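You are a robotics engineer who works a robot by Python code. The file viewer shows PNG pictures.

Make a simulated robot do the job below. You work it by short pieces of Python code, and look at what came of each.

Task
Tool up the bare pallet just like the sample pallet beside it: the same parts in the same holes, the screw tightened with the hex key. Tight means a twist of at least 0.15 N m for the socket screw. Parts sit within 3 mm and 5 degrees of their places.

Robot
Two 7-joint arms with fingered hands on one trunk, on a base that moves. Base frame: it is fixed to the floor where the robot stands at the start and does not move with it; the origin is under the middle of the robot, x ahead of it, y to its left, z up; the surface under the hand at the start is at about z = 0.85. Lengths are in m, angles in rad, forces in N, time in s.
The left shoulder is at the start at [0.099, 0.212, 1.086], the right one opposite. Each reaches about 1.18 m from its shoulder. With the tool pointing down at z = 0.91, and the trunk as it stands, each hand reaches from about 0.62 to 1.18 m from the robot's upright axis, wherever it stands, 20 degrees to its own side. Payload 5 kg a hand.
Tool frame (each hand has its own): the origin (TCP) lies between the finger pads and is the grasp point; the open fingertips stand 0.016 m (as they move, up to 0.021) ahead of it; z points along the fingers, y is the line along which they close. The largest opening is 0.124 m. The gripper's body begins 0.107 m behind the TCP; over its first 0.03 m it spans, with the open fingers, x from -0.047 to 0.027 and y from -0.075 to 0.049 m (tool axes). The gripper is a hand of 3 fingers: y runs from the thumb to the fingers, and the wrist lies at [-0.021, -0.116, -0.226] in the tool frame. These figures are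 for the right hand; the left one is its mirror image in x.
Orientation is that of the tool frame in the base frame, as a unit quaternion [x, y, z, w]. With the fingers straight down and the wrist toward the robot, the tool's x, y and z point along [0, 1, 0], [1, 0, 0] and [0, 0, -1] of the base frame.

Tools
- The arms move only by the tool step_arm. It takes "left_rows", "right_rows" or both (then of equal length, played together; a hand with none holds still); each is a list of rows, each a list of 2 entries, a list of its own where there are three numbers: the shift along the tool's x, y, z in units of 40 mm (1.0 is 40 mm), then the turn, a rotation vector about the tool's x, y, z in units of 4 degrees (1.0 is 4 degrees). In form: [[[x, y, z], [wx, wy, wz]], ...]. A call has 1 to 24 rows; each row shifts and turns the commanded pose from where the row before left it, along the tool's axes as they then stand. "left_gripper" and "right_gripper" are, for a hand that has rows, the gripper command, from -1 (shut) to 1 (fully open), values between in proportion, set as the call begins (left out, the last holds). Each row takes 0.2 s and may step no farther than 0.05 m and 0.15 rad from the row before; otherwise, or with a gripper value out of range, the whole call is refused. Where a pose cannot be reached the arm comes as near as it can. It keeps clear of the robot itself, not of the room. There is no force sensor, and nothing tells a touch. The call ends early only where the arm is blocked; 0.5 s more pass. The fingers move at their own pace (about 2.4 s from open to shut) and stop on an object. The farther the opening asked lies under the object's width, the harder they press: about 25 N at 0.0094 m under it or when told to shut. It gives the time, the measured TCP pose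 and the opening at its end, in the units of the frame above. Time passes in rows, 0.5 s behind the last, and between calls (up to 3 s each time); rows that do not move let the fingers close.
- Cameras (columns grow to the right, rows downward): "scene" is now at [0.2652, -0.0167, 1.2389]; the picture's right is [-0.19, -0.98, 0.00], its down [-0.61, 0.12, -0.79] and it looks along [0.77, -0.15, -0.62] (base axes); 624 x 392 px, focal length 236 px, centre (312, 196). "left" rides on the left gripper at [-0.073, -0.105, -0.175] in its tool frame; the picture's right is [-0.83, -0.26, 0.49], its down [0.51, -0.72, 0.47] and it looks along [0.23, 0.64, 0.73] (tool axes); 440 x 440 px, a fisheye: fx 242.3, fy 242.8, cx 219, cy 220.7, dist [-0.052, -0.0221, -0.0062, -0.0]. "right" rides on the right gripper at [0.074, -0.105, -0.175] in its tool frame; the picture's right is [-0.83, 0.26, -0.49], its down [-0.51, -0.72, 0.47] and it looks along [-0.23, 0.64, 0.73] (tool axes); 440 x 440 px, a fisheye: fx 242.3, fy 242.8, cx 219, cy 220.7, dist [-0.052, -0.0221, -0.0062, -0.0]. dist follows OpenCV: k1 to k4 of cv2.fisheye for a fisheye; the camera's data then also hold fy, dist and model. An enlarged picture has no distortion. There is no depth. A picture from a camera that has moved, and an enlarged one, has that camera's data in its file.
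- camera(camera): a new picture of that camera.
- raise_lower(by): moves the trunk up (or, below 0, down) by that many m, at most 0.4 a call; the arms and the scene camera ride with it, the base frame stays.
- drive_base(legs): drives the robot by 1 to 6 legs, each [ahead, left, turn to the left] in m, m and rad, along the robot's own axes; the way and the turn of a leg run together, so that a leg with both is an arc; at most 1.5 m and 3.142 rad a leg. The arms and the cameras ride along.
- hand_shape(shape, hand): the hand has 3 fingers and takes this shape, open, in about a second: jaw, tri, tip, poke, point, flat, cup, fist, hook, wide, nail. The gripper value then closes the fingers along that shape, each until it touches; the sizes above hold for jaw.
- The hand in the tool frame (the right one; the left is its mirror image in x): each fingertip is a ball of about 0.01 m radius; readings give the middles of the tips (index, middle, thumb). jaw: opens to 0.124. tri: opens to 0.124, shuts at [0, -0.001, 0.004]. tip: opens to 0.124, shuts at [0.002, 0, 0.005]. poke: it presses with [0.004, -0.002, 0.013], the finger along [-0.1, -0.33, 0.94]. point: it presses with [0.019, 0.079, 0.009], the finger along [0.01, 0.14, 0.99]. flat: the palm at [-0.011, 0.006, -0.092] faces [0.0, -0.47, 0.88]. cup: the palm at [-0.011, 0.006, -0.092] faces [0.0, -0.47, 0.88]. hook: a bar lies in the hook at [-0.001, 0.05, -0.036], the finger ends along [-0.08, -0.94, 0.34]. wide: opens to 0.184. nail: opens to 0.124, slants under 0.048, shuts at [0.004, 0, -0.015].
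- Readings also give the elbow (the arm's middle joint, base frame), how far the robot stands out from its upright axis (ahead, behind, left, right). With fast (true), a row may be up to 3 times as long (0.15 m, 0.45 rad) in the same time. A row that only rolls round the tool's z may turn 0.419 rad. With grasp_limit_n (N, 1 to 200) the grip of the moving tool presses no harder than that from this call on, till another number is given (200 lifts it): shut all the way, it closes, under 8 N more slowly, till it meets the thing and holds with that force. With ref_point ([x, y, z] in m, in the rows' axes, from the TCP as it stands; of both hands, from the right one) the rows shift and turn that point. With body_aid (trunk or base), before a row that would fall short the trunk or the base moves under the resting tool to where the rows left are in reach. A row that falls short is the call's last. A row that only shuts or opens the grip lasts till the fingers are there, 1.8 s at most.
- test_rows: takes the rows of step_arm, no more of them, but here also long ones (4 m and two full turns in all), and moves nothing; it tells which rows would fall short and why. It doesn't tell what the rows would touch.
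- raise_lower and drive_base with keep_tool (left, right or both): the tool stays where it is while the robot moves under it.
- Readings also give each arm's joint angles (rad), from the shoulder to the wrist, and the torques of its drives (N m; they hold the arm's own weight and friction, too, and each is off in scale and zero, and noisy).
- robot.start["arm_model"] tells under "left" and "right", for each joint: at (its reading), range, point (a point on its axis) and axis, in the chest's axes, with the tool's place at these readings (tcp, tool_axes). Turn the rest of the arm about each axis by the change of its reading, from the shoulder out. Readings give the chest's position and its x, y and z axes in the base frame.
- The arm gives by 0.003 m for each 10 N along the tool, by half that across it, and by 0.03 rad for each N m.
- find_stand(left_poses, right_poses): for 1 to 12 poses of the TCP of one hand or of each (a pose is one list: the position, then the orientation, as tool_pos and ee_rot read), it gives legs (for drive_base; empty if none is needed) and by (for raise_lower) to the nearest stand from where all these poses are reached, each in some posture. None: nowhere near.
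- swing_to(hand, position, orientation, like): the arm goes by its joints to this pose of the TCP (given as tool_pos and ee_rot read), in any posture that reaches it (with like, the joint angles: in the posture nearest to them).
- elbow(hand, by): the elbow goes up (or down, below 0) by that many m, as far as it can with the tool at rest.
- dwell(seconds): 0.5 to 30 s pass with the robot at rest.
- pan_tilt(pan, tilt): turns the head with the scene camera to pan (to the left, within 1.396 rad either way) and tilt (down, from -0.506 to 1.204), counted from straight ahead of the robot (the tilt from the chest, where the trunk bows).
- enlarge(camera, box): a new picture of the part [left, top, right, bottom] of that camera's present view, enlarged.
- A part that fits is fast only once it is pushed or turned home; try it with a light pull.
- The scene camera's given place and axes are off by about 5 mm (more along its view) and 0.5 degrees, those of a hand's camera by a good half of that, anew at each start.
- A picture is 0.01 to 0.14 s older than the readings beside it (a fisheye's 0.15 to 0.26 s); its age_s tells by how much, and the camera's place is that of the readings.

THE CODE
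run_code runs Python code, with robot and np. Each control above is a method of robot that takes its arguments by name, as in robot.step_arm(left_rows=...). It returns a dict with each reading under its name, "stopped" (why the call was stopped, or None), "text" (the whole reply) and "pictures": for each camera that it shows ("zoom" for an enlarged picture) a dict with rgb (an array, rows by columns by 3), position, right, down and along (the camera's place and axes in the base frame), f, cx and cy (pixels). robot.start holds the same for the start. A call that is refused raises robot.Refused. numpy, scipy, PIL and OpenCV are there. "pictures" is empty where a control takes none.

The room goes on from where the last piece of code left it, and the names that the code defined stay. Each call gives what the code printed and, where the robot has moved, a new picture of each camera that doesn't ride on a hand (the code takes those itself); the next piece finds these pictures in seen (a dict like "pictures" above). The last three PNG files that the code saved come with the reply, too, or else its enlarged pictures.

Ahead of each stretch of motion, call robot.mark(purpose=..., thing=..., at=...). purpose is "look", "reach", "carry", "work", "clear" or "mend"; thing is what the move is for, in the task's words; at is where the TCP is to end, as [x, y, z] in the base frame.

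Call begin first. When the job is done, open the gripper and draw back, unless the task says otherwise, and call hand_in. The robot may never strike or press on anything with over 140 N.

Request:
begin()

```text
The code runs in /workdir/runs/start0.
time_s: 0.0
left_tool_pos: [0.6172, 0.1649, 1.1716]
left_ee_rot: [0.706, 0.708, 0.0, -0.001]
left_grip_width: 0.1234
left_shape: jaw
left_fingertips: [[-0.0085, 0.0716, 0.0039], [0.0162, 0.0713, 0.0048], [-0.0002, -0.072, 0.0024]]
left_joint angles: [2.257, 0.801, -0.838, 2.133, 1.358, -2.011, 1.136]
left_joint torques: [33.93, -1.62, 13.36, -5.06, -0.87, 0.6, -0.03]
left_elbow: [0.4481, 0.5355, 1.1303]
right_tool_pos: [0.6137, -0.3879, 1.1363]
right_ee_rot: [0.707, 0.707, 0.0, 0.0]
right_grip_width: 0.1232
right_shape: jaw
right_fingertips: [[0.0092, 0.071, 0.0046], [-0.0162, 0.0711, 0.0046], [-0.0004, -0.0721, 0.0018]]
right_joint angles: [1.822, 1.157, -0.393, 2.098, -1.792, 1.906, -2.463]
right_joint torques: [24.48, 10.93, 12.28, -1.67, -0.58, -1.19, 0.16]
right_elbow: [0.2965, -0.645, 1.0413]
trunk travel left (down, up): [-0.275, 0.288]
robot x, y, heading: [0.0025, 0.0018, -0.0]
stands out: [0.713, 0.297, 0.629, 0.74]
chest position: [0.084, -0.0007, 1.0985]
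chest axes: [[0.8074, 0.0, -0.59], [0.0, 1.0, 0.0], [0.59, 0.0, 0.8074]]
head pan, tilt: [-0.188, 0.668]
at 0 s; pictures: scene
```

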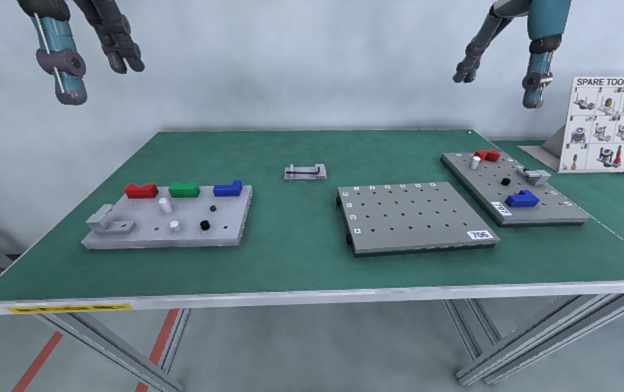

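```python
from PIL import Image
import json
s=robot.start
print({k:(v if k not in('pictures',) else None) for k,v in s.items()})
p=s['pictures']['scene']
print({k:v for k,v in p.items() if k!='rgb'})
Z={}
def zoom(name,box,cam='scene'):
    r=robot.enlarge(camera=cam,box=box)
    z=r['pictures']['zoom']; Z[name]=z
    Image.fromarray(z['rgb']).save(name+'.png')
    print(name,z['rgb'].shape,{k:v for k,v in z.items() if k!='rgb'})
    return z
zoom('tray',[75,160,265,270])
zoom('sample',[430,135,600,240])
zoom('bare',[325,165,510,270])
```

```text
{'stopped': None, 'text': 'time_s: 0.0\nleft_tool_pos: [0.6172, 0.1649, 1.1716]\nleft_ee_rot: [0.706, 0.708, 0.0, -0.001]\nleft_grip_width: 0.1234\nleft_shape: jaw\nleft_fingertips: [[-0.0085, 0.0716, 0.0039], [0.0162, 0.0713, 0.0048], [-0.0002, -0.072, 0.0024]]\nleft_joint angles: [2.257, 0.801, -0.838, 2.133, 1.358, -2.011, 1.136]\nleft_joint torques: [33.93, -1.62, 13.36, -5.06, -0.87, 0.6, -0.03]\nleft_elbow: [0.4481, 0.5355, 1.1303]\nright_tool_pos: [0.6137, -0.3879, 1.1363]\nright_ee_rot: [0.707, 0.707, 0.0, 0.0]\nright_grip_width: 0.1232\nright_shape: jaw\nright_fingertips: [[0.0092, 0.071, 0.0046], [-0.0162, 0.0711, 0.0046], [-0.0004, -0.0721, 0.0018]]\nright_joint angles: [1.822, 1.157, -0.393, 2.098, -1.792, 1.906, -2.463]\nright_joint torques: [24.48, 10.93, 12.28, -1.67, -0.58, -1.19, 0.16]\nright_elbow: [0.2965, -0.645, 1.0413]\ntrunk travel left (down, up): [-0.275, 0.288]\nrobot x, y, heading: [0.0025, 0.0018, -0.0]\nstands out: [0.713, 0.297, 0.629, 0.74]\nchest position: [0.084, -0.0007, 1.0985]\nchest axes: [[0.8074, 0.0, -0.59], [0.0, 1.0, 0.0], [0.59, 0.0, 0.8074]]\nhead pan, tilt: [-0.188, 0.668]', 'time_s': 0.0, 'left_tool_pos': [0.6172, 0.1649, 1.1716], 'left_ee_rot': [0.706, 0.708, 0.0, -0.001], 'left_grip_width':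 0.1234, 'left_shape': 'jaw', 'left_fingertips': [[-0.0085, 0.0716, 0.0039], [0.0162, 0.0713, 0.0048], [-0.0002, -0.072, 0.0024]], 'left_joint angles': [2.257, 0.801, -0.838, 2.133, 1.358, -2.011, 1.136], 'left_joint torques': [33.93, -1.62, 13.36, -5.06, -0.87, 0.6, -0.03], 'left_elbow': [0.4481, 0.5355, 1.1303], 'right_tool_pos': [0.6137, -0.3879, 1.1363], 'right_ee_rot': [0.707, 0.707, 0.0, 0.0], 'right_grip_width': 0.1232, 'right_shape': 'jaw', 'right_fingertips': [[0.0092, 0.071, 0.0046], [-0.0162, 0.0711, 0.0046], [-0.0004, -0.0721, 0.0018]], 'right_joint angles': [1.822, 1.157, -0.393, 2.098, -1.792, 1.906, -2.463], 'right_joint torques': [24.48, 10.93, 12.28, -1.67, -0.58, -1.19, 0.16], 'right_elbow': [0.2965, -0.645, 1.0413], 'trunk travel left (down, up)': [-0.275, 0.288], 'robot x, y, heading': [0.0025, 0.0018, -0.0], 'stands out': [0.713, 0.297, 0.629, 0.74], 'chest position': [0.084, -0.0007, 1.0985], 'chest axes': [[0.8074, 0.0, -0.59], [0.0, 1.0, 0.0], [0.59, 0.0, 0.8074]], 'head pan, tilt': [-0.188, 0.668], 'pictures': None, 'arm_model': {'left': {'at': [2.25671, 0.80093, -0.83793, 2.13332, 1.35856, -2.0101, 1.13621], 'range': [[-1.15192, 2.96706], [-0.40143, 2.56563], [-2.56563, 2.56563], [0.03491, 2.51327], [-2.86234, 2.86234], [-2.00713, 2.00713], [-3.00197, 3.00197]], 'point': [[0.02, 0.1279, 0.0], [0.02, 0.2117, 0.0], [0.0973, 0.3148, 0.0633], [0.2773, 0.5366, 0.2416], [0.2516, 0.4326, 0.3405], [0.1626, 0.1861, 0.4872], [0.2152, 0.1862, 0.4713]], 'axis': [[0.0, -1.0, 0.0], [-0.6334, 0.0, 0.7739], [-0.5387, -0.718, -0.4409], [0.8425, -0.4657, -0.271], [0.2964, 0.8206, -0.4887], [-0.2623, -0.422, -0.8678], [-0.9572, -0.0002, 0.2894]], 'slides': [False, False, False, False, False, False, False], 'tcp': [0.3892, 0.1648, 0.3735], 'tool_axes': [[-0.0005, 1.0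, -0.0009], [0.8072, 0.0009, 0.5903], [0.5903, -0.0005, -0.8072]]}, 'right': {'at': [1.82212, 1.15803, -0.392, 2.09736, -1.7921, 1.90503, -2.46336], 'range': [[-1.15192, 2.96706], [-0.40143, 2.56563], [-2.56563, 2.56563], [0.03491, 2.51327], [-2.86234, 2.86234], [-2.00713, 2.00713], [-3.00197, 3.00197]], 'point': [[0.02, -0.128, 0.0], [0.02, -0.2117, 0.0], [0.0758, -0.3432, 0.0143], [0.2098, -0.6444, 0.083], [0.2096, -0.5863, 0.2167], [0.1793, -0.4083, 0.4567], [0.2319, -0.4084, 0.4408]], 'axis': [[0.0, -1.0, 0.0], [0.2488, 0.0, -0.9686], [0.3886, -0.916, 0.0998], [-0.9149, -0.3707, 0.1595], [-0.1009, 0.5928, 0.799], [-0.1804, 0.7789, -0.6007], [0.9574, -0.0011, -0.2889]], 'slides': [False, False, False, False, False, False, False], 'tcp': [0.4059, -0.3872, 0.3431], 'tool_axes': [[0.0011, 1.0, 0.0], [0.8069, -0.0009, 0.5907], [0.5907, -0.0007, -0.8069]]}}}
{'position': array([ 0.2652, -0.0167,  1.2389]), 'right': array([-0.1881, -0.9822,  0.    ]), 'down': array([-0.6084,  0.1165, -0.785 ]), 'along': array([ 0.771 , -0.1476, -0.6195]), 'f': 236.0, 'cx': 312.0, 'cy': 196.0, 'age_s': 0.049}
tray (392, 624, 3) {'position': array([ 0.2652, -0.0167,  1.2389]), 'right': array([-0.1881, -0.9822,  0.    ]), 'down': array([-0.6084,  0.1165, -0.785 ]), 'along': array([ 0.771 , -0.1476, -0.6195]), 'f': 775.2, 'cx': 778.4, 'cy': 133.6, 'age_s': 0.049}
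sample (392, 624, 3) {'position': array([ 0.2652, -0.0167,  1.2389]), 'right': array([-0.1881, -0.9822,  0.    ]), 'down': array([-0.6084,  0.1165, -0.785 ]), 'along': array([ 0.771 , -0.1476, -0.6195]), 'f': 866.4, 'cx': -433.1, 'cy': 227.2, 'age_s': 0.049}
bare (392, 624, 3) {'position': array([ 0.2652, -0.0167,  1.2389]), 'right': array([-0.1881, -0.9822,  0.    ]), 'down': array([-0.6084,  0.1165, -0.785 ]), 'along': array([ 0.771 , -0.1476, -0.6195]), 'f': 796.2, 'cx': -43.8, 'cy': 123.5, 'age_s': 0.049}
at 0 s; pictures: tray.png, sample.png, bare.png
```

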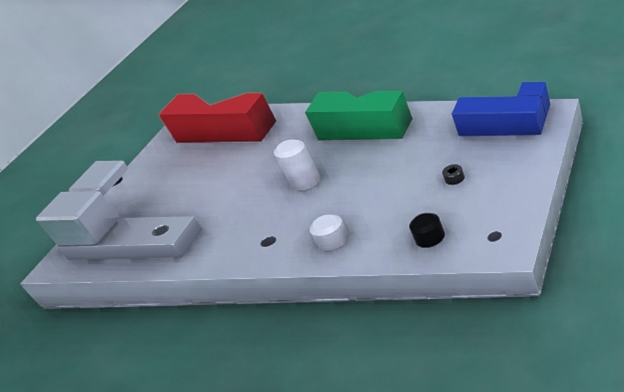

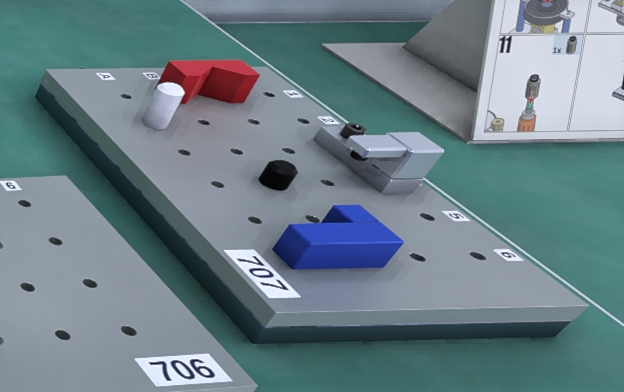

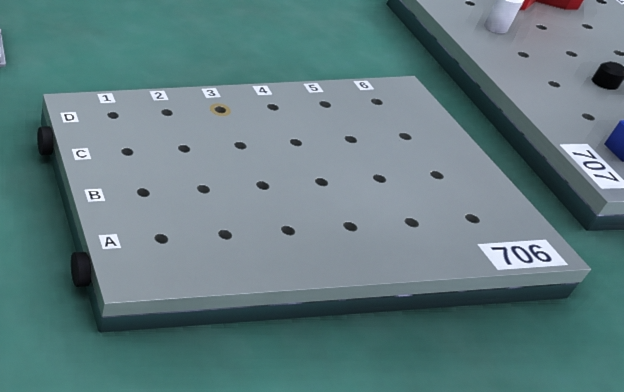

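```python
zoom('s1',[440,140,544,205])
zoom('s2',[485,160,589,225])
zoom('key',[255,140,359,205])
```

```text
s1 (392, 624, 3) {'position': array([ 0.2652, -0.0167,  1.2389]), 'right': array([-0.1881, -0.9822,  0.    ]), 'down': array([-0.6084,  0.1165, -0.785 ]), 'along': array([ 0.771 , -0.1476, -0.6195]), 'f': 1416.3, 'cx': -768.0, 'cy': 337.0, 'age_s': 0.049}
s2 (392, 624, 3) {'position': array([ 0.2652, -0.0167,  1.2389]), 'right': array([-0.1881, -0.9822,  0.    ]), 'down': array([-0.6084,  0.1165, -0.785 ]), 'along': array([ 0.771 , -0.1476, -0.6195]), 'f': 1416.3, 'cx': -1038.0, 'cy': 217.0, 'age_s': 0.049}
key (392, 624, 3) {'position': array([ 0.2652, -0.0167,  1.2389]), 'right': array([-0.1881, -0.9822,  0.    ]), 'down': array([-0.6084,  0.1165, -0.785 ]), 'along': array([ 0.771 , -0.1476, -0.6195]), 'f': 1416.3, 'cx': 342.0, 'cy': 337.0, 'age_s': 0.049}
at 0 s; pictures: s1.png, s2.png, key.png
```

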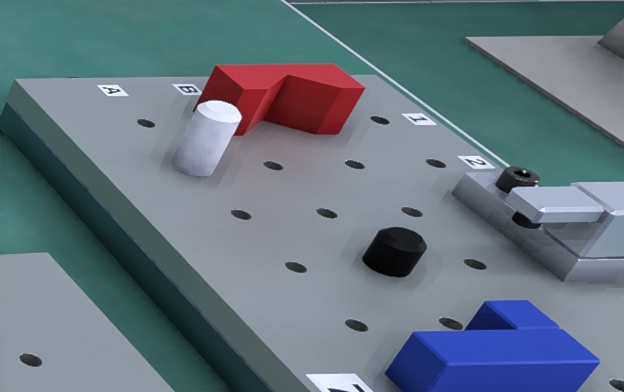

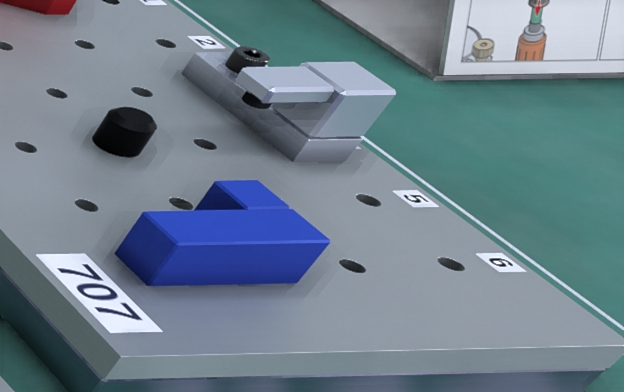

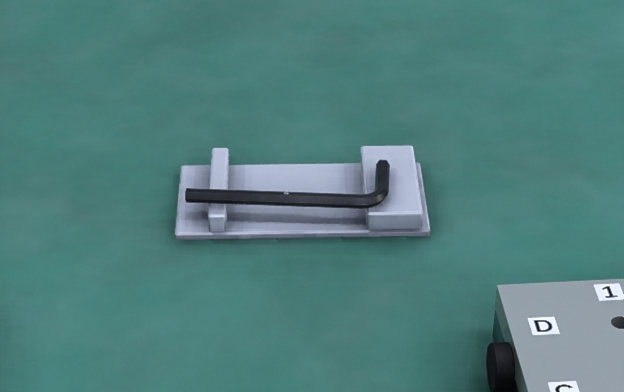

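```python
zoom('t1',[78,180,182,245])
zoom('t2',[155,175,259,240])
zoom('poster',[520,70,624,185])
```

```text
t1 (392, 624, 3) {'position': array([ 0.2652, -0.0167,  1.2389]), 'right': array([-0.1881, -0.9822,  0.    ]), 'down': array([-0.6084,  0.1165, -0.785 ]), 'along': array([ 0.771 , -0.1476, -0.6195]), 'f': 1416.3, 'cx': 1404.0, 'cy': 97.0, 'age_s': 0.049}
t2 (392, 624, 3) {'position': array([ 0.2652, -0.0167,  1.2389]), 'right': array([-0.1881, -0.9822,  0.    ]), 'down': array([-0.6084,  0.1165, -0.785 ]), 'along': array([ 0.771 , -0.1476, -0.6195]), 'f': 1416.3, 'cx': 942.0, 'cy': 127.0, 'age_s': 0.049}
poster (392, 624, 3) {'position': array([ 0.2652, -0.0167,  1.2389]), 'right': array([-0.1881, -0.9822,  0.    ]), 'down': array([-0.6084,  0.1165, -0.785 ]), 'along': array([ 0.771 , -0.1476, -0.6195]), 'f': 804.6, 'cx': -439.5, 'cy': 429.5, 'age_s': 0.049}
at 0 s; pictures: t1.png, t2.png, poster.png
```

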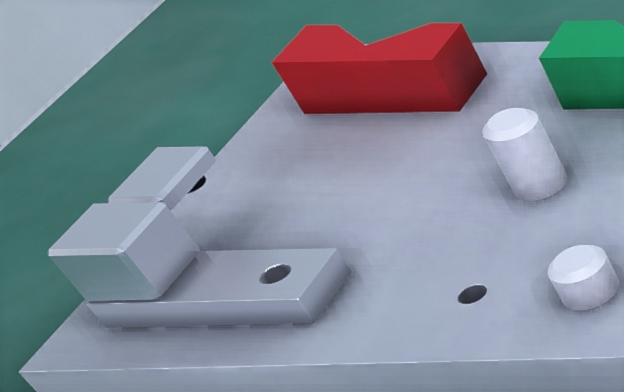

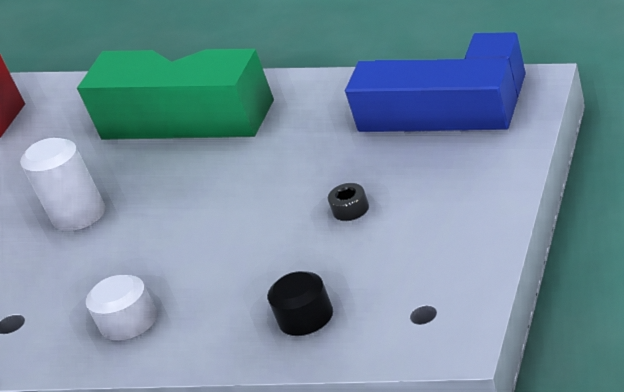

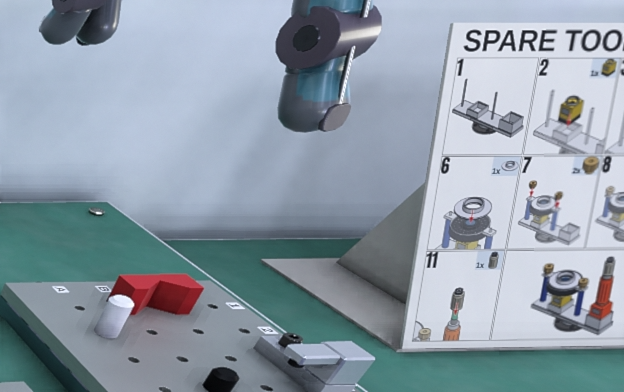

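```python
def cam(c,name=None):
    r=robot.camera(camera=c)
    z=r['pictures'][c]
    name=name or c
    Z[name]=z
    Image.fromarray(z['rgb']).save(name+'.png')
    return z
for c in('left','right'):
    z=cam(c,c+'0'); print({k:v for k,v in z.items() if k!='rgb'})
```

```text
{'position': array([0.5118, 0.0897, 1.3448]), 'right': array([-0.2608, -0.8308, -0.4918]), 'down': array([-0.7214,  0.5061, -0.4726]), 'along': array([ 0.6415,  0.2316, -0.7314]), 'f': 242.3, 'cx': 219.0, 'cy': 220.7, 'fy': 242.8, 'dist': array([-0.052 , -0.0221, -0.0062, -0.    ]), 'model': 'fisheye', 'age_s': 0.237}
{'position': array([ 0.5081, -0.3148,  1.3106]), 'right': array([ 0.2597, -0.8304,  0.493 ]), 'down': array([-0.722 , -0.506 , -0.4719]), 'along': array([ 0.6414, -0.2334, -0.7309]), 'f': 242.3, 'cx': 219.0, 'cy': 220.7, 'fy': 242.8, 'dist': array([-0.052 , -0.0221, -0.0062, -0.    ]), 'model': 'fisheye', 'age_s': 0.158}
at 0 s; pictures: left0.png, right0.png
```

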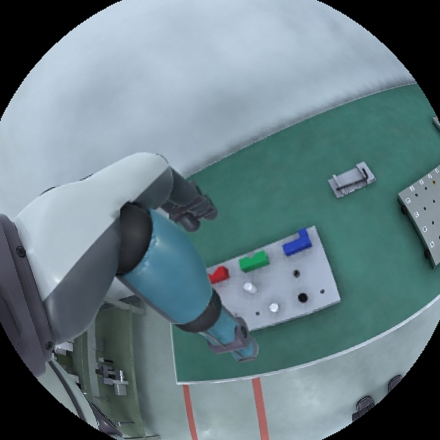

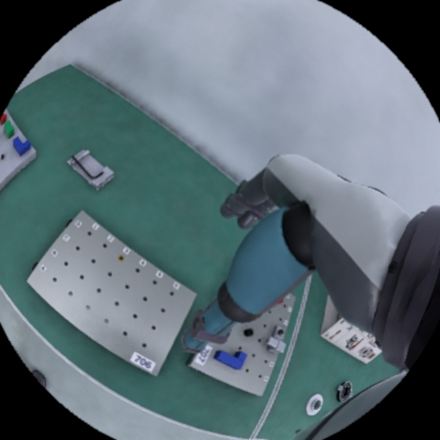

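```python
zoom('r_sample',[180,280,310,410],'right')
zoom('r_bare',[20,200,200,380],'right')
zoom('l_tray',[200,210,350,360],'left')
```

```text
r_sample (440, 440, 3) {'position': array([ 0.5081, -0.3148,  1.3106]), 'right': array([ 0.2597, -0.8304,  0.493 ]), 'down': array([-0.722 , -0.506 , -0.4719]), 'along': array([ 0.6414, -0.2334, -0.7309]), 'f': 465.8, 'cx': 137.8, 'cy': -117.2, 'age_s': 0.158}
r_bare (440, 440, 3) {'position': array([ 0.5081, -0.3148,  1.3106]), 'right': array([ 0.2597, -0.8304,  0.493 ]), 'down': array([-0.722 , -0.506 , -0.4719]), 'along': array([ 0.6414, -0.2334, -0.7309]), 'f': 194.0, 'cx': 415.8, 'cy': 23.8, 'age_s': 0.158}
l_tray (440, 440, 3) {'position': array([0.5118, 0.0897, 1.3448]), 'right': array([-0.2608, -0.8308, -0.4918]), 'down': array([-0.7214,  0.5061, -0.4726]), 'along': array([ 0.6415,  0.2316, -0.7314]), 'f': 522.1, 'cx': 48.5, 'cy': 26.0, 'age_s': 0.237}
at 0 s; pictures: r_sample.png, r_bare.png, l_tray.png
```

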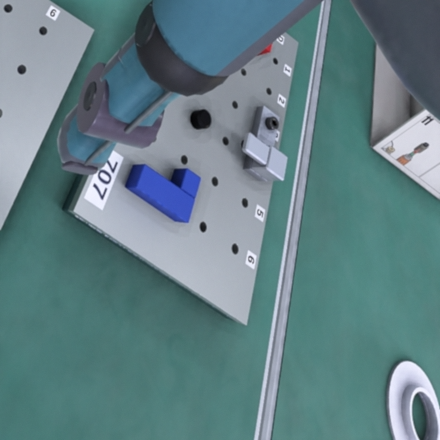

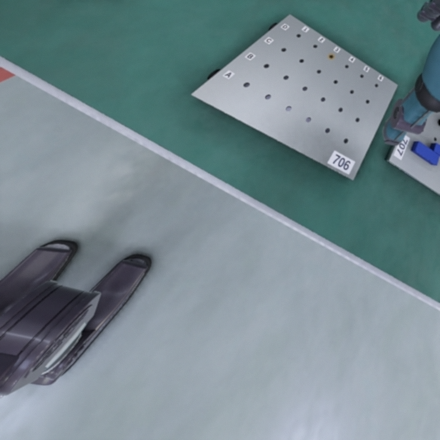

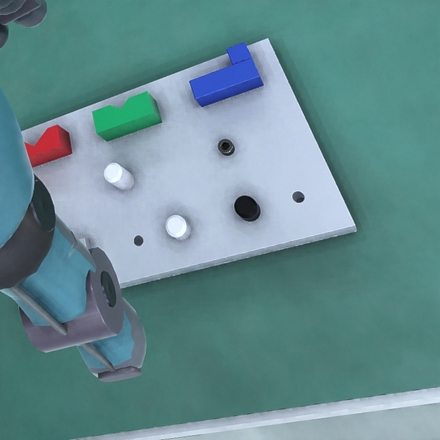

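```python
import cv2
from scipy.spatial.transform import Rotation as Rot
from scipy.optimize import least_squares
np.set_printoptions(precision=4,suppress=True,linewidth=150)
def Rc(z): return np.array([z['right'],z['down'],z['along']]).T
def ray(z,u,v):
    if z.get('model')=='fisheye':
        K=np.array([[z['f'],0,z['cx']],[0,z['fy'],z['cy']],[0,0,1.]])
        x=(u-z['cx'])/z['f'];y=(v-z['cy'])/z['fy'];td=np.hypot(x,y);t=td
        k=z['dist']
        for _ in range(20): t=td/(1+k[0]*t**2+k[1]*t**4+k[2]*t**6+k[3]*t**8)
        d=np.array([x/td*np.sin(t),y/td*np.sin(t),np.cos(t)])
    else:
        d=np.array([(u-z['cx'])/z['f'],(v-z['cy'])/z['f'],1.])
    d=Rc(z)@d
    return np.array(z['position']),d/np.linalg.norm(d)
def onz(z,u,v,h):
    o,d=ray(z,u,v); return o+d*(h-o[2])/d[2]
def proj(z,P):
    P=np.asarray(P,float); q=(P-np.array(z['position']))@Rc(z)
    if z.get('model')=='fisheye':
        r=np.hypot(q[...,0],q[...,1]);t=np.arctan2(r,q[...,2]);k=z['dist']
        td=t*(1+k[0]*t**2+k[1]*t**4+k[2]*t**6+k[3]*t**8)
        return np.stack([z['cx']+z['f']*td*q[...,0]/r,z['cy']+z['fy']*td*q[...,1]/r],-1)
    return np.stack([z['cx']+z['f']*q[...,0]/q[...,2],z['cy']+z['f']*q[...,1]/q[...,2]],-1)
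def tri(*obs):
    A=np.zeros((3,3));b=np.zeros(3);rs=[]
    for z,u,v in obs:
        o,d=ray(z,u,v);M=np.eye(3)-np.outer(d,d);A+=M;b+=M@o;rs.append((o,M))
    P=np.linalg.solve(A,b)
    return P,[round(float(np.linalg.norm(M@(P-o))),4) for o,M in rs]
def blobs(z,thr=70,amin=8,amax=900):
    g=cv2.cvtColor(z['rgb'],cv2.COLOR_RGB2GRAY)
    n,l,st,c=cv2.connectedComponentsWithStats((g<thr).astype(np.uint8))
    return [(round(c[i][0],1),round(c[i][1],1),int(st[i,4])) for i in range(1,n) if amin<=st[i,4]<=amax]
zoom('b1',[330,175,434,240]);zoom('b2',[390,175,494,240])
zoom('rb',[45,225,175,355],'right')
for n in('b1','b2','rb'): print(n,blobs(Z[n],75))
```

```text
b1 (392, 624, 3) {'position': array([ 0.2652, -0.0167,  1.2389]), 'right': array([-0.1881, -0.9822,  0.    ]), 'down': array([-0.6084,  0.1165, -0.785 ]), 'along': array([ 0.771 , -0.1476, -0.6195]), 'f': 1416.3, 'cx': -108.0, 'cy': 127.0, 'age_s': 0.049}
b2 (392, 624, 3) {'position': array([ 0.2652, -0.0167,  1.2389]), 'right': array([-0.1881, -0.9822,  0.    ]), 'down': array([-0.6084,  0.1165, -0.785 ]), 'along': array([ 0.771 , -0.1476, -0.6195]), 'f': 1416.3, 'cx': -468.0, 'cy': 127.0, 'age_s': 0.049}
rb (440, 440, 3) {'position': array([ 0.5081, -0.3148,  1.3106]), 'right': array([ 0.2597, -0.8304,  0.493 ]), 'down': array([-0.722 , -0.506 , -0.4719]), 'along': array([ 0.6414, -0.2334, -0.7309]), 'f': 440.0, 'cx': 520.8, 'cy': 15.2, 'age_s': 0.158}
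b1 [(np.float64(612.1), np.float64(57.9), 13), (np.float64(521.5), np.float64(60.4), 8), (np.float64(437.3), np.float64(67.3), 29), (np.float64(532.5), np.float64(65.4), 8), (np.float64(346.4), np.float64(70.4), 10), (np.float64(252.6), np.float64(77.8), 18), (np.float64(159.2), np.float64(81.6), 22), (np.float64(548.1), np.float64(92.9), 155), (np.float64(455.4), np.float64(97.7), 159), (np.float64(361.5), np.float64(102.6), 162), (np.float64(266.7), np.float64(107.4), 161), (np.float64(170.8), np.float64(112.3), 165), (np.float64(87.1), np.float64(115.7), 23), (np.float64(98.2), np.float64(115.7), 21), (np.float64(593.8), np.float64(155.3), 187), (np.float64(496.0), np.float64(160.6), 190), (np.float64(397.3), np.float64(166.3), 193), (np.float64(297.3), np.float64(171.6), 198), (np.float64(196.2), np.float64(177.2), 205), (np.float64(108.0), np.float64(180.2), 25), (np.float64(118.5), np.float64(185.3), 13), (np.float64(541.6), np.float64(231.0), 229), (np.float64(437.3), np.float64(237.3), 238), (np.float64(331.5), np.float64(243.5), 244), (np.float64(224.5), np.float64(249.8), 247), (np.float64(131.1), np.float64(253.8), 34), (np.float64(141.9), np.float64(250.4), 17), (np.float64(144.1), np.float64(257.9), 20), (np.float64(592.8), np.float64(310.2), 284), (np.float64(482.2), np.float64(317.3), 291), (np.float64(370.2), np.float64(324.4), 294), (np.float64(256.6), np.float64(331.7), 302), (np.float64(164.7), np.float64(336.7), 93)]
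b2 [(np.float64(540.8), np.float64(4.3), 119), (np.float64(620.5), np.float64(2.0), 32), (np.float64(595.4), np.float64(56.9), 136), (np.float64(252.1), np.float64(57.9), 13), (np.float64(161.5), np.float64(60.4), 8), (np.float64(77.2), np.float64(67.2), 28), (np.float64(172.5), np.float64(65.4), 8), (np.float64(280.0), np.float64(88.1), 152), (np.float64(188.1), np.float64(92.9), 155), (np.float64(95.4), np.float64(97.7), 159), (np.float64(4.5), np.float64(102.9), 96), (np.float64(330.3), np.float64(149.8), 183), (np.float64(233.8), np.float64(155.3), 187), (np.float64(136.0), np.float64(160.6), 190), (np.float64(37.3), np.float64(166.3), 193), (np.float64(386.7), np.float64(218.6), 222), (np.float64(284.7), np.float64(224.8), 223), (np.float64(181.5), np.float64(231.0), 230), (np.float64(77.3), np.float64(237.3), 238), (np.float64(450.0), np.float64(296.1), 277), (np.float64(342.1), np.float64(303.1), 279), (np.float64(232.8), np.float64(310.2), 285), (np.float64(122.2), np.float64(317.3), 291), (np.float64(10.3), np.float64(324.4), 290), (np.float64(568.9), np.float64(358.2), 355), (np.float64(538.3), np.float64(359.8), 353), (np.float64(505.6), np.float64(358.4), 237)]
rb [(np.float64(349.3), np.float64(65.6), 351), (np.float64(254.5), np.float64(41.6), 44), (np.float64(292.0), np.float64(65.8), 47), (np.float64(220.5), np.float64(73.8), 58), (np.float64(328.5), np.float64(89.0), 44), (np.float64(261.1), np.float64(98.9), 53), (np.float64(181.2), np.float64(110.4), 72), (np.float64(363.6), np.float64(111.5), 38), (np.float64(300.4), np.float64(123.0), 49), (np.float64(437.2), np.float64(123.6), 9), (np.float64(397.8), np.float64(133.3), 38), (np.float64(225.4), np.float64(136.6), 63), (np.float64(338.5), np.float64(146.5), 50), (np.float64(135.1), np.float64(152.4),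 67), (np.float64(430.8), np.float64(154.6), 37), (np.float64(30.6), np.float64(156.0), 8), (np.float64(268.3), np.float64(160.6), 40), (np.float64(375.2), np.float64(169.3), 46), (np.float64(183.3), np.float64(178.5), 31), (np.float64(309.8), np.float64(186.4), 56), (np.float64(410.8), np.float64(191.2), 44), (np.float64(349.6), np.float64(209.9), 57), (np.float64(388.0), np.float64(232.8), 53), (np.float64(320.3), np.float64(257.1), 61), (np.float64(361.7), np.float64(280.4), 67), (np.float64(341.6), np.float64(319.8), 40), (np.float64(351.4), np.float64(329.3), 67), (np.float64(362.9), np.float64(336.0), 69)]
at 0 s; pictures: b1.png, b2.png, rb.png
```

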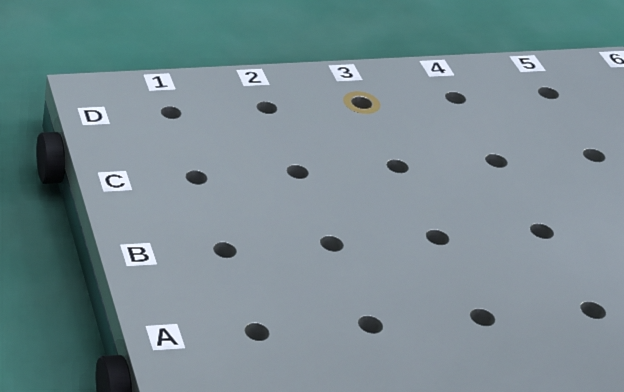

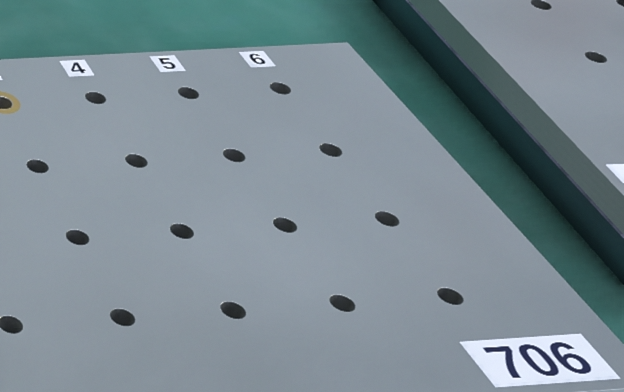

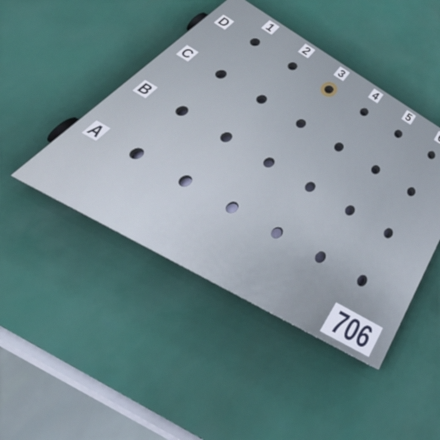

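```python
sb={'D1':('b1',170.8,112.3),'D2':('b1',266.7,107.4),'D3':('b1',361.5,102.6),'D4':('b1',455.4,97.7),'D5':('b1',548.1,92.9),'D6':('b2',280,88.1),
'C1':('b1',196.2,177.2),'C2':('b1',297.3,171.6),'C3':('b1',397.3,166.3),'C4':('b1',496,160.6),'C5':('b1',593.8,155.3),'C6':('b2',330.3,149.8),
'B1':('b1',224.5,249.8),'B2':('b1',331.5,243.5),'B3':('b1',437.3,237.3),'B4':('b1',541.6,231),'B5':('b2',284.7,224.8),'B6':('b2',386.7,218.6),
'A1':('b1',256.6,331.7),'A2':('b1',370.2,324.4),'A3':('b1',482.2,317.3),'A4':('b1',592.8,310.2),'A5':('b2',342.1,303.1),'A6':('b2',450,296.1)}
rb={'D1':(254.5,41.6),'D2':(292,65.8),'D3':(328.5,89),'D4':(363.6,111.5),'D5':(397.8,133.3),'D6':(430.8,154.6),
'C1':(220.5,73.8),'C2':(261.1,98.9),'C3':(300.4,123),'C4':(338.5,146.5),'C5':(375.2,169.3),'C6':(410.8,191.2),
'B1':(181.2,110.4),'B2':(225.4,136.6),'B4':(309.8,186.4),'B5':(349.6,209.9),'B6':(388,232.8),'A5':(320.3,257.1),'A6':(361.7,280.4)}
for k in rb:
    n,u,v=sb[k]; print(k,*tri((Z[n],u,v),(Z['rb'],*rb[k])))
```

```text
D1 [ 0.6884 -0.216   0.8857] [0.0039, 0.0039]
D2 [ 0.6835 -0.2551  0.8865] [0.0038, 0.0038]
D3 [ 0.6789 -0.294   0.8872] [0.0035, 0.0035]
D4 [ 0.674  -0.3325  0.8881] [0.0033, 0.0033]
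D5 [ 0.6694 -0.371   0.8889] [0.003, 0.003]
D6 [ 0.6645 -0.409   0.8899] [0.0028, 0.0028]
C1 [ 0.6494 -0.2121  0.8848] [0.0034, 0.0034]
C2 [ 0.6447 -0.2512  0.8856] [0.0032, 0.0032]
C3 [ 0.6402 -0.2901  0.8863] [0.0029, 0.0029]
C4 [ 0.6356 -0.3289  0.887 ] [0.0028, 0.0028]
C5 [ 0.6309 -0.3674  0.8878] [0.0026, 0.0026]
C6 [ 0.6264 -0.4056  0.8886] [0.0024, 0.0024]
B1 [ 0.6103 -0.208   0.8841] [0.0028, 0.0028]
B2 [ 0.6057 -0.2471  0.8848] [0.0025, 0.0025]
B4 [ 0.5969 -0.3252  0.886 ] [0.0022, 0.0022]
B5 [ 0.5924 -0.3638  0.8866] [0.002, 0.002]
B6 [ 0.5879 -0.4022  0.8874] [0.0019, 0.0019]
A5 [ 0.5536 -0.3603  0.8854] [0.0017, 0.0017]
A6 [ 0.5491 -0.3985  0.8863] [0.0014, 0.0014]
at 0 s; pictures: none, as the robot has not moved
```

```python
zoom('rs2',[215,305,295,385],'right')
zoom('lt2',[255,230,335,310],'left')
zoom('lt3',[205,250,285,330],'left')
for n in('s1','s2','rs2','lt2','lt3','t1','t2'): print(n,[(float(a),float(b),c) for a,b,c in blobs(Z[n],70,30,1200)])
```

```text
rs2 (440, 440, 3) {'position': array([ 0.5081, -0.3148,  1.3106]), 'right': array([ 0.2597, -0.8304,  0.493 ]), 'down': array([-0.722 , -0.506 , -0.4719]), 'along': array([ 0.6414, -0.2334, -0.7309]), 'f': 832.5, 'cx': 55.8, 'cy': -303.9, 'age_s': 0.158}
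lt2 (440, 440, 3) {'position': array([0.5118, 0.0897, 1.3448]), 'right': array([-0.2608, -0.8308, -0.4918]), 'down': array([-0.7214,  0.5061, -0.4726]), 'along': array([ 0.6415,  0.2316, -0.7314]), 'f': 1062.0, 'cx': -159.2, 'cy': -30.8, 'age_s': 0.237}
lt3 (440, 440, 3) {'position': array([0.5118, 0.0897, 1.3448]), 'right': array([-0.2608, -0.8308, -0.4918]), 'down': array([-0.7214,  0.5061, -0.4726]), 'along': array([ 0.6415,  0.2316, -0.7314]), 'f': 1142.3, 'cx': 80.3, 'cy': -139.3, 'age_s': 0.237}
s1 [(543.6, 94.2, 836), (612.3, 48.9, 179), (379.6, 119.9, 82), (145.8, 123.1, 79), (354.6, 164.4, 89), (435.7, 163.3, 89), (273.2, 165.5, 98), (513.2, 180.2, 536), (326.7, 213.2, 108), (411.9, 212.0, 108), (241.0, 214.5, 110), (523.9, 221.0, 272), (554.5, 238.4, 71), (475.0, 264.1, 135), (295.7, 267.0, 127), (489.9, 319.7, 853), (450.9, 323.6, 166), (356.2, 325.2, 162), (30.4, 359.8, 174), (617.9, 385.0, 92)]
s2 [(42.5, 5.5, 795), (111.5, 1.2, 47), (365.5, 36.2, 472), (84.5, 44.4, 88), (165.7, 43.3, 89), (5.1, 46.2, 67), (243.1, 60.2, 537), (512.6, 80.2, 100), (598.6, 78.7, 104), (472.5, 80.5, 30), (56.8, 93.2, 108), (141.9, 91.9, 110), (254.0, 101.0, 273), (287.1, 120.6, 94), (204.9, 144.1, 136), (25.8, 147.0, 126), (219.8, 199.7, 847), (368.7, 200.3, 140), (181.1, 203.7, 163), (86.2, 205.1, 159), (451.6, 264.3, 160), (352.1, 266.0, 187), (83.7, 272.2, 116), (96.9, 291.3, 190), (121.5, 311.7, 111), (300.7, 381.2, 112)]
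rs2 [(301.3, 14.2, 67), (244.5, 34.0, 73), (1.9, 76.5, 241), (289.6, 68.3, 76), (229.0, 92.4, 95), (263.5, 122.5, 284), (167.3, 118.4, 1152), (293.8, 125.3, 402), (57.9, 134.2, 102), (212.2, 157.3, 123), (241.9, 161.5, 48), (248.9, 190.2, 330), (138.2, 190.7, 141), (9.7, 203.2, 78), (128.0, 224.7, 923), (3.0, 223.2, 56), (193.1, 229.7, 130), (246.7, 267.6, 125), (171.9, 310.8, 160), (343.0, 332.2, 40), (71.3, 379.8, 762), (229.0, 350.1, 150), (338.1, 368.4, 41), (333.5, 401.5, 33)]
lt2 [(211.8, 41.4, 34), (210.0, 109.2, 962), (201.0, 215.4, 736), (351.8, 321.7, 122), (24.7, 405.7, 109), (346.6, 416.4, 32), (305.0, 426.6, 79)]
lt3 [(423.0, 25.0, 537), (105.0, 127.6, 1058), (238.1, 100.5, 184), (278.9, 330.7, 158), (172.3, 351.5, 56), (337.4, 413.3, 1016), (165.3, 418.8, 304), (207.5, 419.4, 1004)]
t1 [(590.3, 101.9, 811), (198.4, 183.9, 89), (276.7, 274.3, 216), (471.5, 295.1, 286)]
t2 [(7.9, 98.8, 1047), (348.0, 202.1, 1080), (423.9, 316.1, 248), (10.7, 324.6, 273)]
at 0 s; pictures: rs2.png, lt2.png, lt3.png
```

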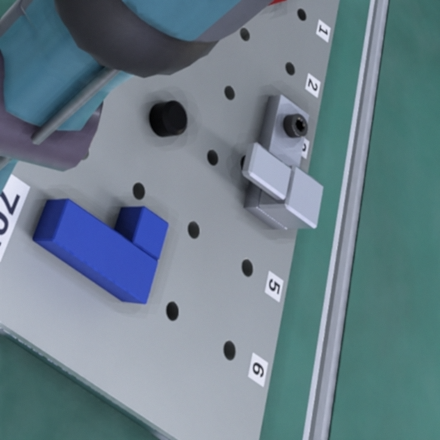

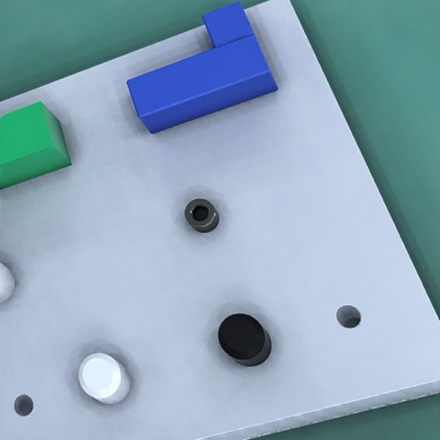

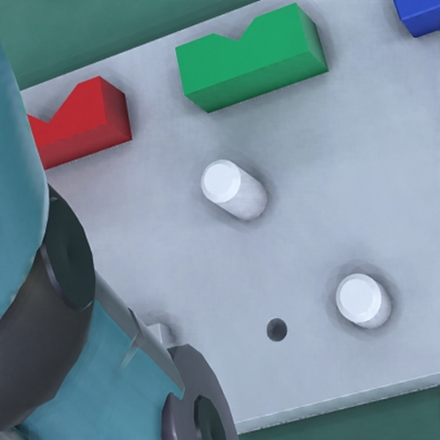

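```python
zoom('lk',[318,145,388,215],'left')
zoom('rk',[58,135,128,205],'right')
zoom('lb',[385,160,440,260],'left')
```

```text
lk (440, 440, 3) {'position': array([0.5118, 0.0897, 1.3448]), 'right': array([-0.2608, -0.8308, -0.4918]), 'down': array([-0.7214,  0.5061, -0.4726]), 'along': array([ 0.6415,  0.2316, -0.7314]), 'f': 879.0, 'cx': -384.9, 'cy': 415.2, 'age_s': 0.237}
rk (440, 440, 3) {'position': array([ 0.5081, -0.3148,  1.3106]), 'right': array([ 0.2597, -0.8304,  0.493 ]), 'down': array([-0.722 , -0.506 , -0.4719]), 'along': array([ 0.6414, -0.2334, -0.7309]), 'f': 908.6, 'cx': 802.0, 'cy': 464.1, 'age_s': 0.158}
lb (440, 440, 3) {'position': array([0.5118, 0.0897, 1.3448]), 'right': array([-0.2608, -0.8308, -0.4918]), 'down': array([-0.7214,  0.5061, -0.4726]), 'along': array([ 0.6415,  0.2316, -0.7314]), 'f': 563.0, 'cx': -482.8, 'cy': 268.0, 'age_s': 0.237}
at 0 s; pictures: lk.png, rk.png, lb.png
```

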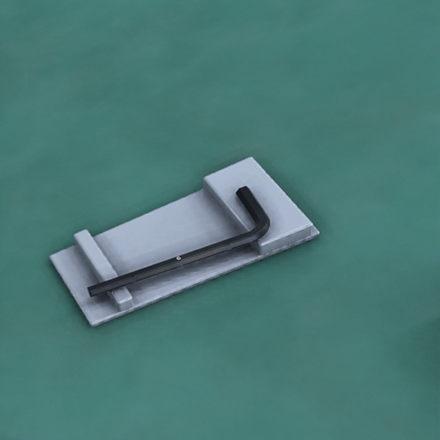

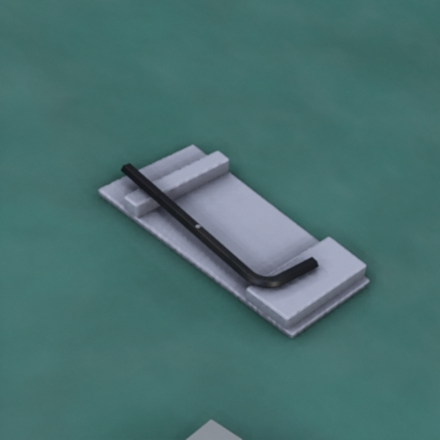

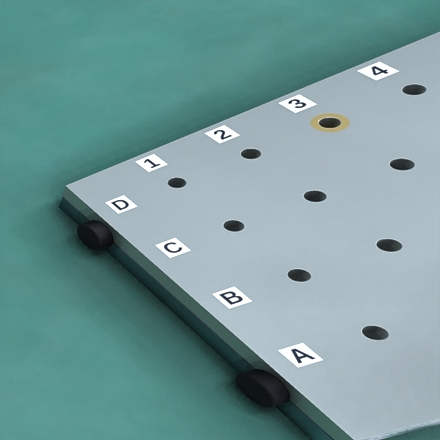

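```python
def refine(z,u,v,r=16):
    g=cv2.cvtColor(z['rgb'],cv2.COLOR_RGB2GRAY).astype(float)
    u0,v0=int(round(u)),int(round(v))
    x0,y0=max(u0-r,0),max(v0-r,0)
    w=g[y0:v0+r+1,x0:u0+r+1]
    bg=np.median(np.r_[w[0],w[-1],w[:,0],w[:,-1]])
    mn=np.percentile(g[v0-2:v0+3,u0-2:u0+3],50)
    m=(w<bg-0.35*(bg-mn)).astype(np.uint8)
    n,l,st,c=cv2.connectedComponentsWithStats(m)
    i=l[v0-y0,u0-x0]
    if i==0: return (u,v)
    return (c[i][0]+x0,c[i][1]+y0)
OBS=[] # (camname, pic, feature, u, v, sigma_px)
def add(c,n,f,u,v,s=0.5,ref=0):
    if ref: u,v=refine(Z[n],u,v,ref)
    OBS.append((c,n,f,u,v,s))
for k,(n,u,v) in sb.items(): add('scene',n,'b'+k,u,v,0.4,0 if k=='D3' else 18)
rb.update({'B3':(268.5,162),'A1':(136.5,153.4),'A2':(185,181)})
for k,(u,v) in rb.items(): add('right','rb','b'+k,u,v,0.4,0 if k=='D3' else 11)
for k,(u,v) in {'D1':(177,182.5),'D2':(251,153.5),'D4':(414,89.5),'C1':(233.5,226),'C2':(315,196),'C3':(402,164),'B1':(299.5,275),'B2':(389,245),'A1':(375,332.5)}.items(): add('left','lb','b'+k,u,v,0.5,18)
for k,(u,v) in dict(A1=(145.8,123.1),D1=(379.6,119.9),B2=(273.2,165.5),C2=(354.6,164.4),D2=(435.7,163.3),A3=(241,214.5),B3=(326.7,213.2),C3=(411.9,212),A4=(295.7,267),C4=(475,264.1),A5=(356.2,325.2)).items(): add('scene','s1','s'+k,u,v,0.5,15)
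for k,(u,v) in dict(D5=(368.7,200.3),C6=(352.1,266),D6=(451.6,264.3)).items(): add('scene','s2','s'+k,u,v,0.5,17)
for k,(u,v) in dict(D1=(301.3,14.2),C2=(244.5,34),D2=(289.6,68.3),C3=(229,92.4),C4=(212.2,157.3),B5=(138.2,190.7),C5=(193.1,229.7),D5=(246.7,267.6),C6=(171.9,310.8),D6=(229,350.1)).items(): add('right','rs2','s'+k,u,v,0.5,12)
add('scene','t2','th1',423.5,314.8,0.6);add('left','lt2','th1',348.5,316.5,0.6)
add('scene','t1','th2',472,294,0.6);add('left','lt3','th2',276.7,329.7,0.6)
add('scene','t2','tc1',576.5,64,1);add('left','l_tray','tc1',268.5,39,1)
add('scene','t2','tc2',493,381,1);add('left','l_tray','tc2',356,227,1)
add('scene','t2','wpin',48.5,152.5,1);add('left','lt3','wpin',220,180.5,1)
add('scene','t2','wshort',116.5,291,1);add('left','lt3','wshort',357.5,297.5,1)
add('scene','t2','screw',346,192.5,1);add('left','lt2','screw',199.5,213,1)
add('scene','key','kdot',286,193,1);add('left','lk','kdot',178.5,258,1);add('right','rk','kdot',198,227,1)
add('scene','key','kc1',413.5,146,1);add('left','lk','kc1',251.5,156.5,1);add('right','rk','kc1',366,265.5,1)
add('scene','key','kc2',361,147,1);add('left','lk','kc2',203.5,178,1);add('right','rk','kc2',329,236.5,1)
add('scene','key','kc3',175.5,236,1);add('left','lk','kc3',91.5,324,1);add('right','rk','kc3',97.5,190,1)
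def corr(z,e):
    R=Rc(z); 
    U,_,Vt=np.linalg.svd(R);R=U@Vt
    R2=R@Rot.from_rotvec(e[3:]).as_matrix()
    o=dict(z);o['position']=np.array(z['position'])+R@e[:3];o['right'],o['down'],o['along']=R2.T
    return o
def gridpt(g,k,pitch):
    r='ABCD'.index(k[0]);c=int(k[1])-1
    a=g[3]
    return np.array([g[0]+pitch*(r*np.cos(a)+c*np.sin(a)),g[1]+pitch*(r*np.sin(a)-c*np.cos(a)),g[2]])
def BA(fixp=None,verbose=True):
    global CE,GB,GS,PITCH,FP
    free=sorted({o[2] for o in OBS if not(o[2][0] in'bs' and len(o[2])==3 and o[2][1] in 'ABCD')})
    init=[tri(*[(Z[o[1]],o[3],o[4]) for o in OBS if o[2]==f])[0] for f in free]
    x0=np.r_[np.zeros(18),[0.571,-0.204,0.884,-0.11],[0.8,-0.55,0.884,-1.6],0.04,np.ravel(init)]
    def un(x): return dict(scene=x[0:6],left=x[6:12],right=x[12:18]),x[18:22],x[22:26],x[26],{f:x[27+3*i:30+3*i] for i,f in enumerate(free)}
    def res(x):
        ce,gb,gs,p,fp=un(x);r=[];cc={}
        for c,n,f,u,v,s in OBS:
            P=fp[f] if f in fp else gridpt(gb if f[0]=='b' else gs,f[1:],p)
            if n not in cc: cc[n]=corr(Z[n],ce[c])
            r+=list((proj(cc[n],P)-[u,v])/s)
        r+=list(ce['scene']/[.004,.004,.006,.007,.007,.007])
        for c in('left','right'): r+=list(ce[c]/[.0025,.0025,.0035,.004,.004,.004])
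        r.append((gb[2]-gs[2])/0.0003)
        r.append((fp['th1'][2]-fp['th2'][2])/0.0002);r.append((fp['th1'][2]-fp['tc1'][2])/0.0003);r.append((fp['th1'][2]-fp['tc2'][2])/0.0003)
        if fixp: r.append((p-fixp)/1e-6)
        return np.array(r)
    s=least_squares(res,x0,x_scale=0.001,loss='soft_l1')
    CE,GB,GS,PITCH,FP=un(s.x)
    cov=np.linalg.inv(s.jac.T@s.jac);sd=np.sqrt(np.diag(cov))
    if verbose:
        print('cost',s.cost,len(s.fun));print(CE);print('GB',GB,sd[18:22],'GS',GS,'pitch',PITCH,sd[26])
        for f in FP: print(f,FP[f])
        r=s.fun[:2*len(OBS)].reshape(-1,2)
        print([(o[1],o[2],np.round(q,1)) for o,q in zip(OBS,r) if np.abs(q).max()>2])
BA();BA(0.04)
```

```text
cost 12.232527349562769 232
{'scene': array([-0.001 , -0.0001,  0.0033, -0.0191,  0.012 , -0.0028]), 'left': array([-0.0001, -0.0007,  0.0028,  0.002 , -0.0019, -0.0019]), 'right': array([ 0.0002,  0.0012, -0.0063, -0.0003,  0.0018, -0.0072])}
GB [ 0.5649 -0.2054  0.8789 -0.1035] [0.0033 0.002  0.0055 0.0034] GS [ 0.7757 -0.5816  0.879  -1.7266] pitch 0.039813114345443 0.0003526807407423445
kc1 [ 0.8523 -0.1722  0.8647]
kc2 [ 0.8567 -0.147   0.8642]
kc3 [ 0.8125 -0.0495  0.854 ]
kdot [ 0.8127 -0.1022  0.871 ]
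screw [0.6931 0.1207 0.8833]
tc1 [0.7698 0.0382 0.8748]
tc2 [0.5979 0.0653 0.8748]
th1 [0.633  0.0901 0.8747]
th2 [0.6548 0.2279 0.8747]
wpin [0.709  0.2191 0.9049]
wshort [0.6488 0.1881 0.8891]
[]
cost 12.369010297269131 233
{'scene': array([-0.0012,  0.0009,  0.0034, -0.0191,  0.012 , -0.0028]), 'left': array([-0.0007, -0.0005,  0.0036,  0.0021, -0.0021, -0.002 ]), 'right': array([ 0.0009,  0.0015, -0.0054, -0.0003,  0.0018, -0.0073])}
GB [ 0.5657 -0.2059  0.8764 -0.1034] [0.003  0.0019 0.003  0.0034] GS [ 0.7775 -0.5839  0.8765 -1.7266] pitch 0.039999998568400516 9.999979765467276e-07
kc1 [ 0.8545 -0.1726  0.8621]
kc2 [ 0.859  -0.1473  0.8617]
kc3 [ 0.8145 -0.0493  0.8514]
kdot [ 0.8147 -0.1022  0.8684]
screw [0.6945 0.1217 0.8808]
tc1 [0.7716 0.0388 0.8723]
tc2 [0.5989 0.066  0.8723]
th1 [0.6342 0.0909 0.8722]
th2 [0.6561 0.2294 0.8722]
wpin [0.7105 0.2205 0.9025]
wshort [0.6501 0.1894 0.8866]
[]
at 0 s; pictures: none, as the robot has not moved
```

```python
CAMOF={}
def C(n,c=None):
    c=c or CAMOF.get(n) or ('left' if n[0]=='l' else 'right' if n[0]=='r' else 'scene')
    return corr(Z[n],CE[c])
def frame(g):
    a=g[3];return np.array(g[:3]),np.array([[np.sin(a),-np.cos(a),0],[np.cos(a),np.sin(a),0],[0,0,1]]).T
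def toP(g,P): o,R=frame(g);return (np.asarray(P)-o)@R
def fromP(g,q): o,R=frame(g);return o+np.asarray(q)@R.T
def top(z,o,R,ur,vr,h,sc=4000):
    us=np.arange(ur[0],ur[1],1/sc);vs=np.arange(vr[1],vr[0],-1/sc)
    U,V=np.meshgrid(us,vs);P=o+np.stack([U,V,np.full_like(U,h)],-1)@R.T
    m=proj(z,P).astype(np.float32)
    return cv2.remap(z['rgb'],m[...,0],m[...,1],cv2.INTER_CUBIC)
def save(name,im): Image.fromarray(im).save(name+'.png')
o,R=frame(GS)
ims=[]
for n in('sample','r_sample'):
    im=top(C(n),o,R,(-.04,.25),(-.05,.16),0,3000).copy()
    for i in range(6):
        for j in range(4): cv2.circle(im,(int((i*.04+.04)*3000),int((.16-j*.04)*3000)),3,(255,255,0),-1)
    ims.append(im)
save('top_s',np.vstack(ims))
def up(n,box,k=3):
    im=Z[n]['rgb'][box[1]:box[3],box[0]:box[2]];return cv2.resize(im,None,fx=k,fy=k,interpolation=cv2.INTER_CUBIC)
save('u1',up('s2',(160,20,420,200),4))
save('u2',up('rs2',(220,80,340,250),5))
```

```text
at 0 s; pictures: top_s.png, u1.png, u2.png
```

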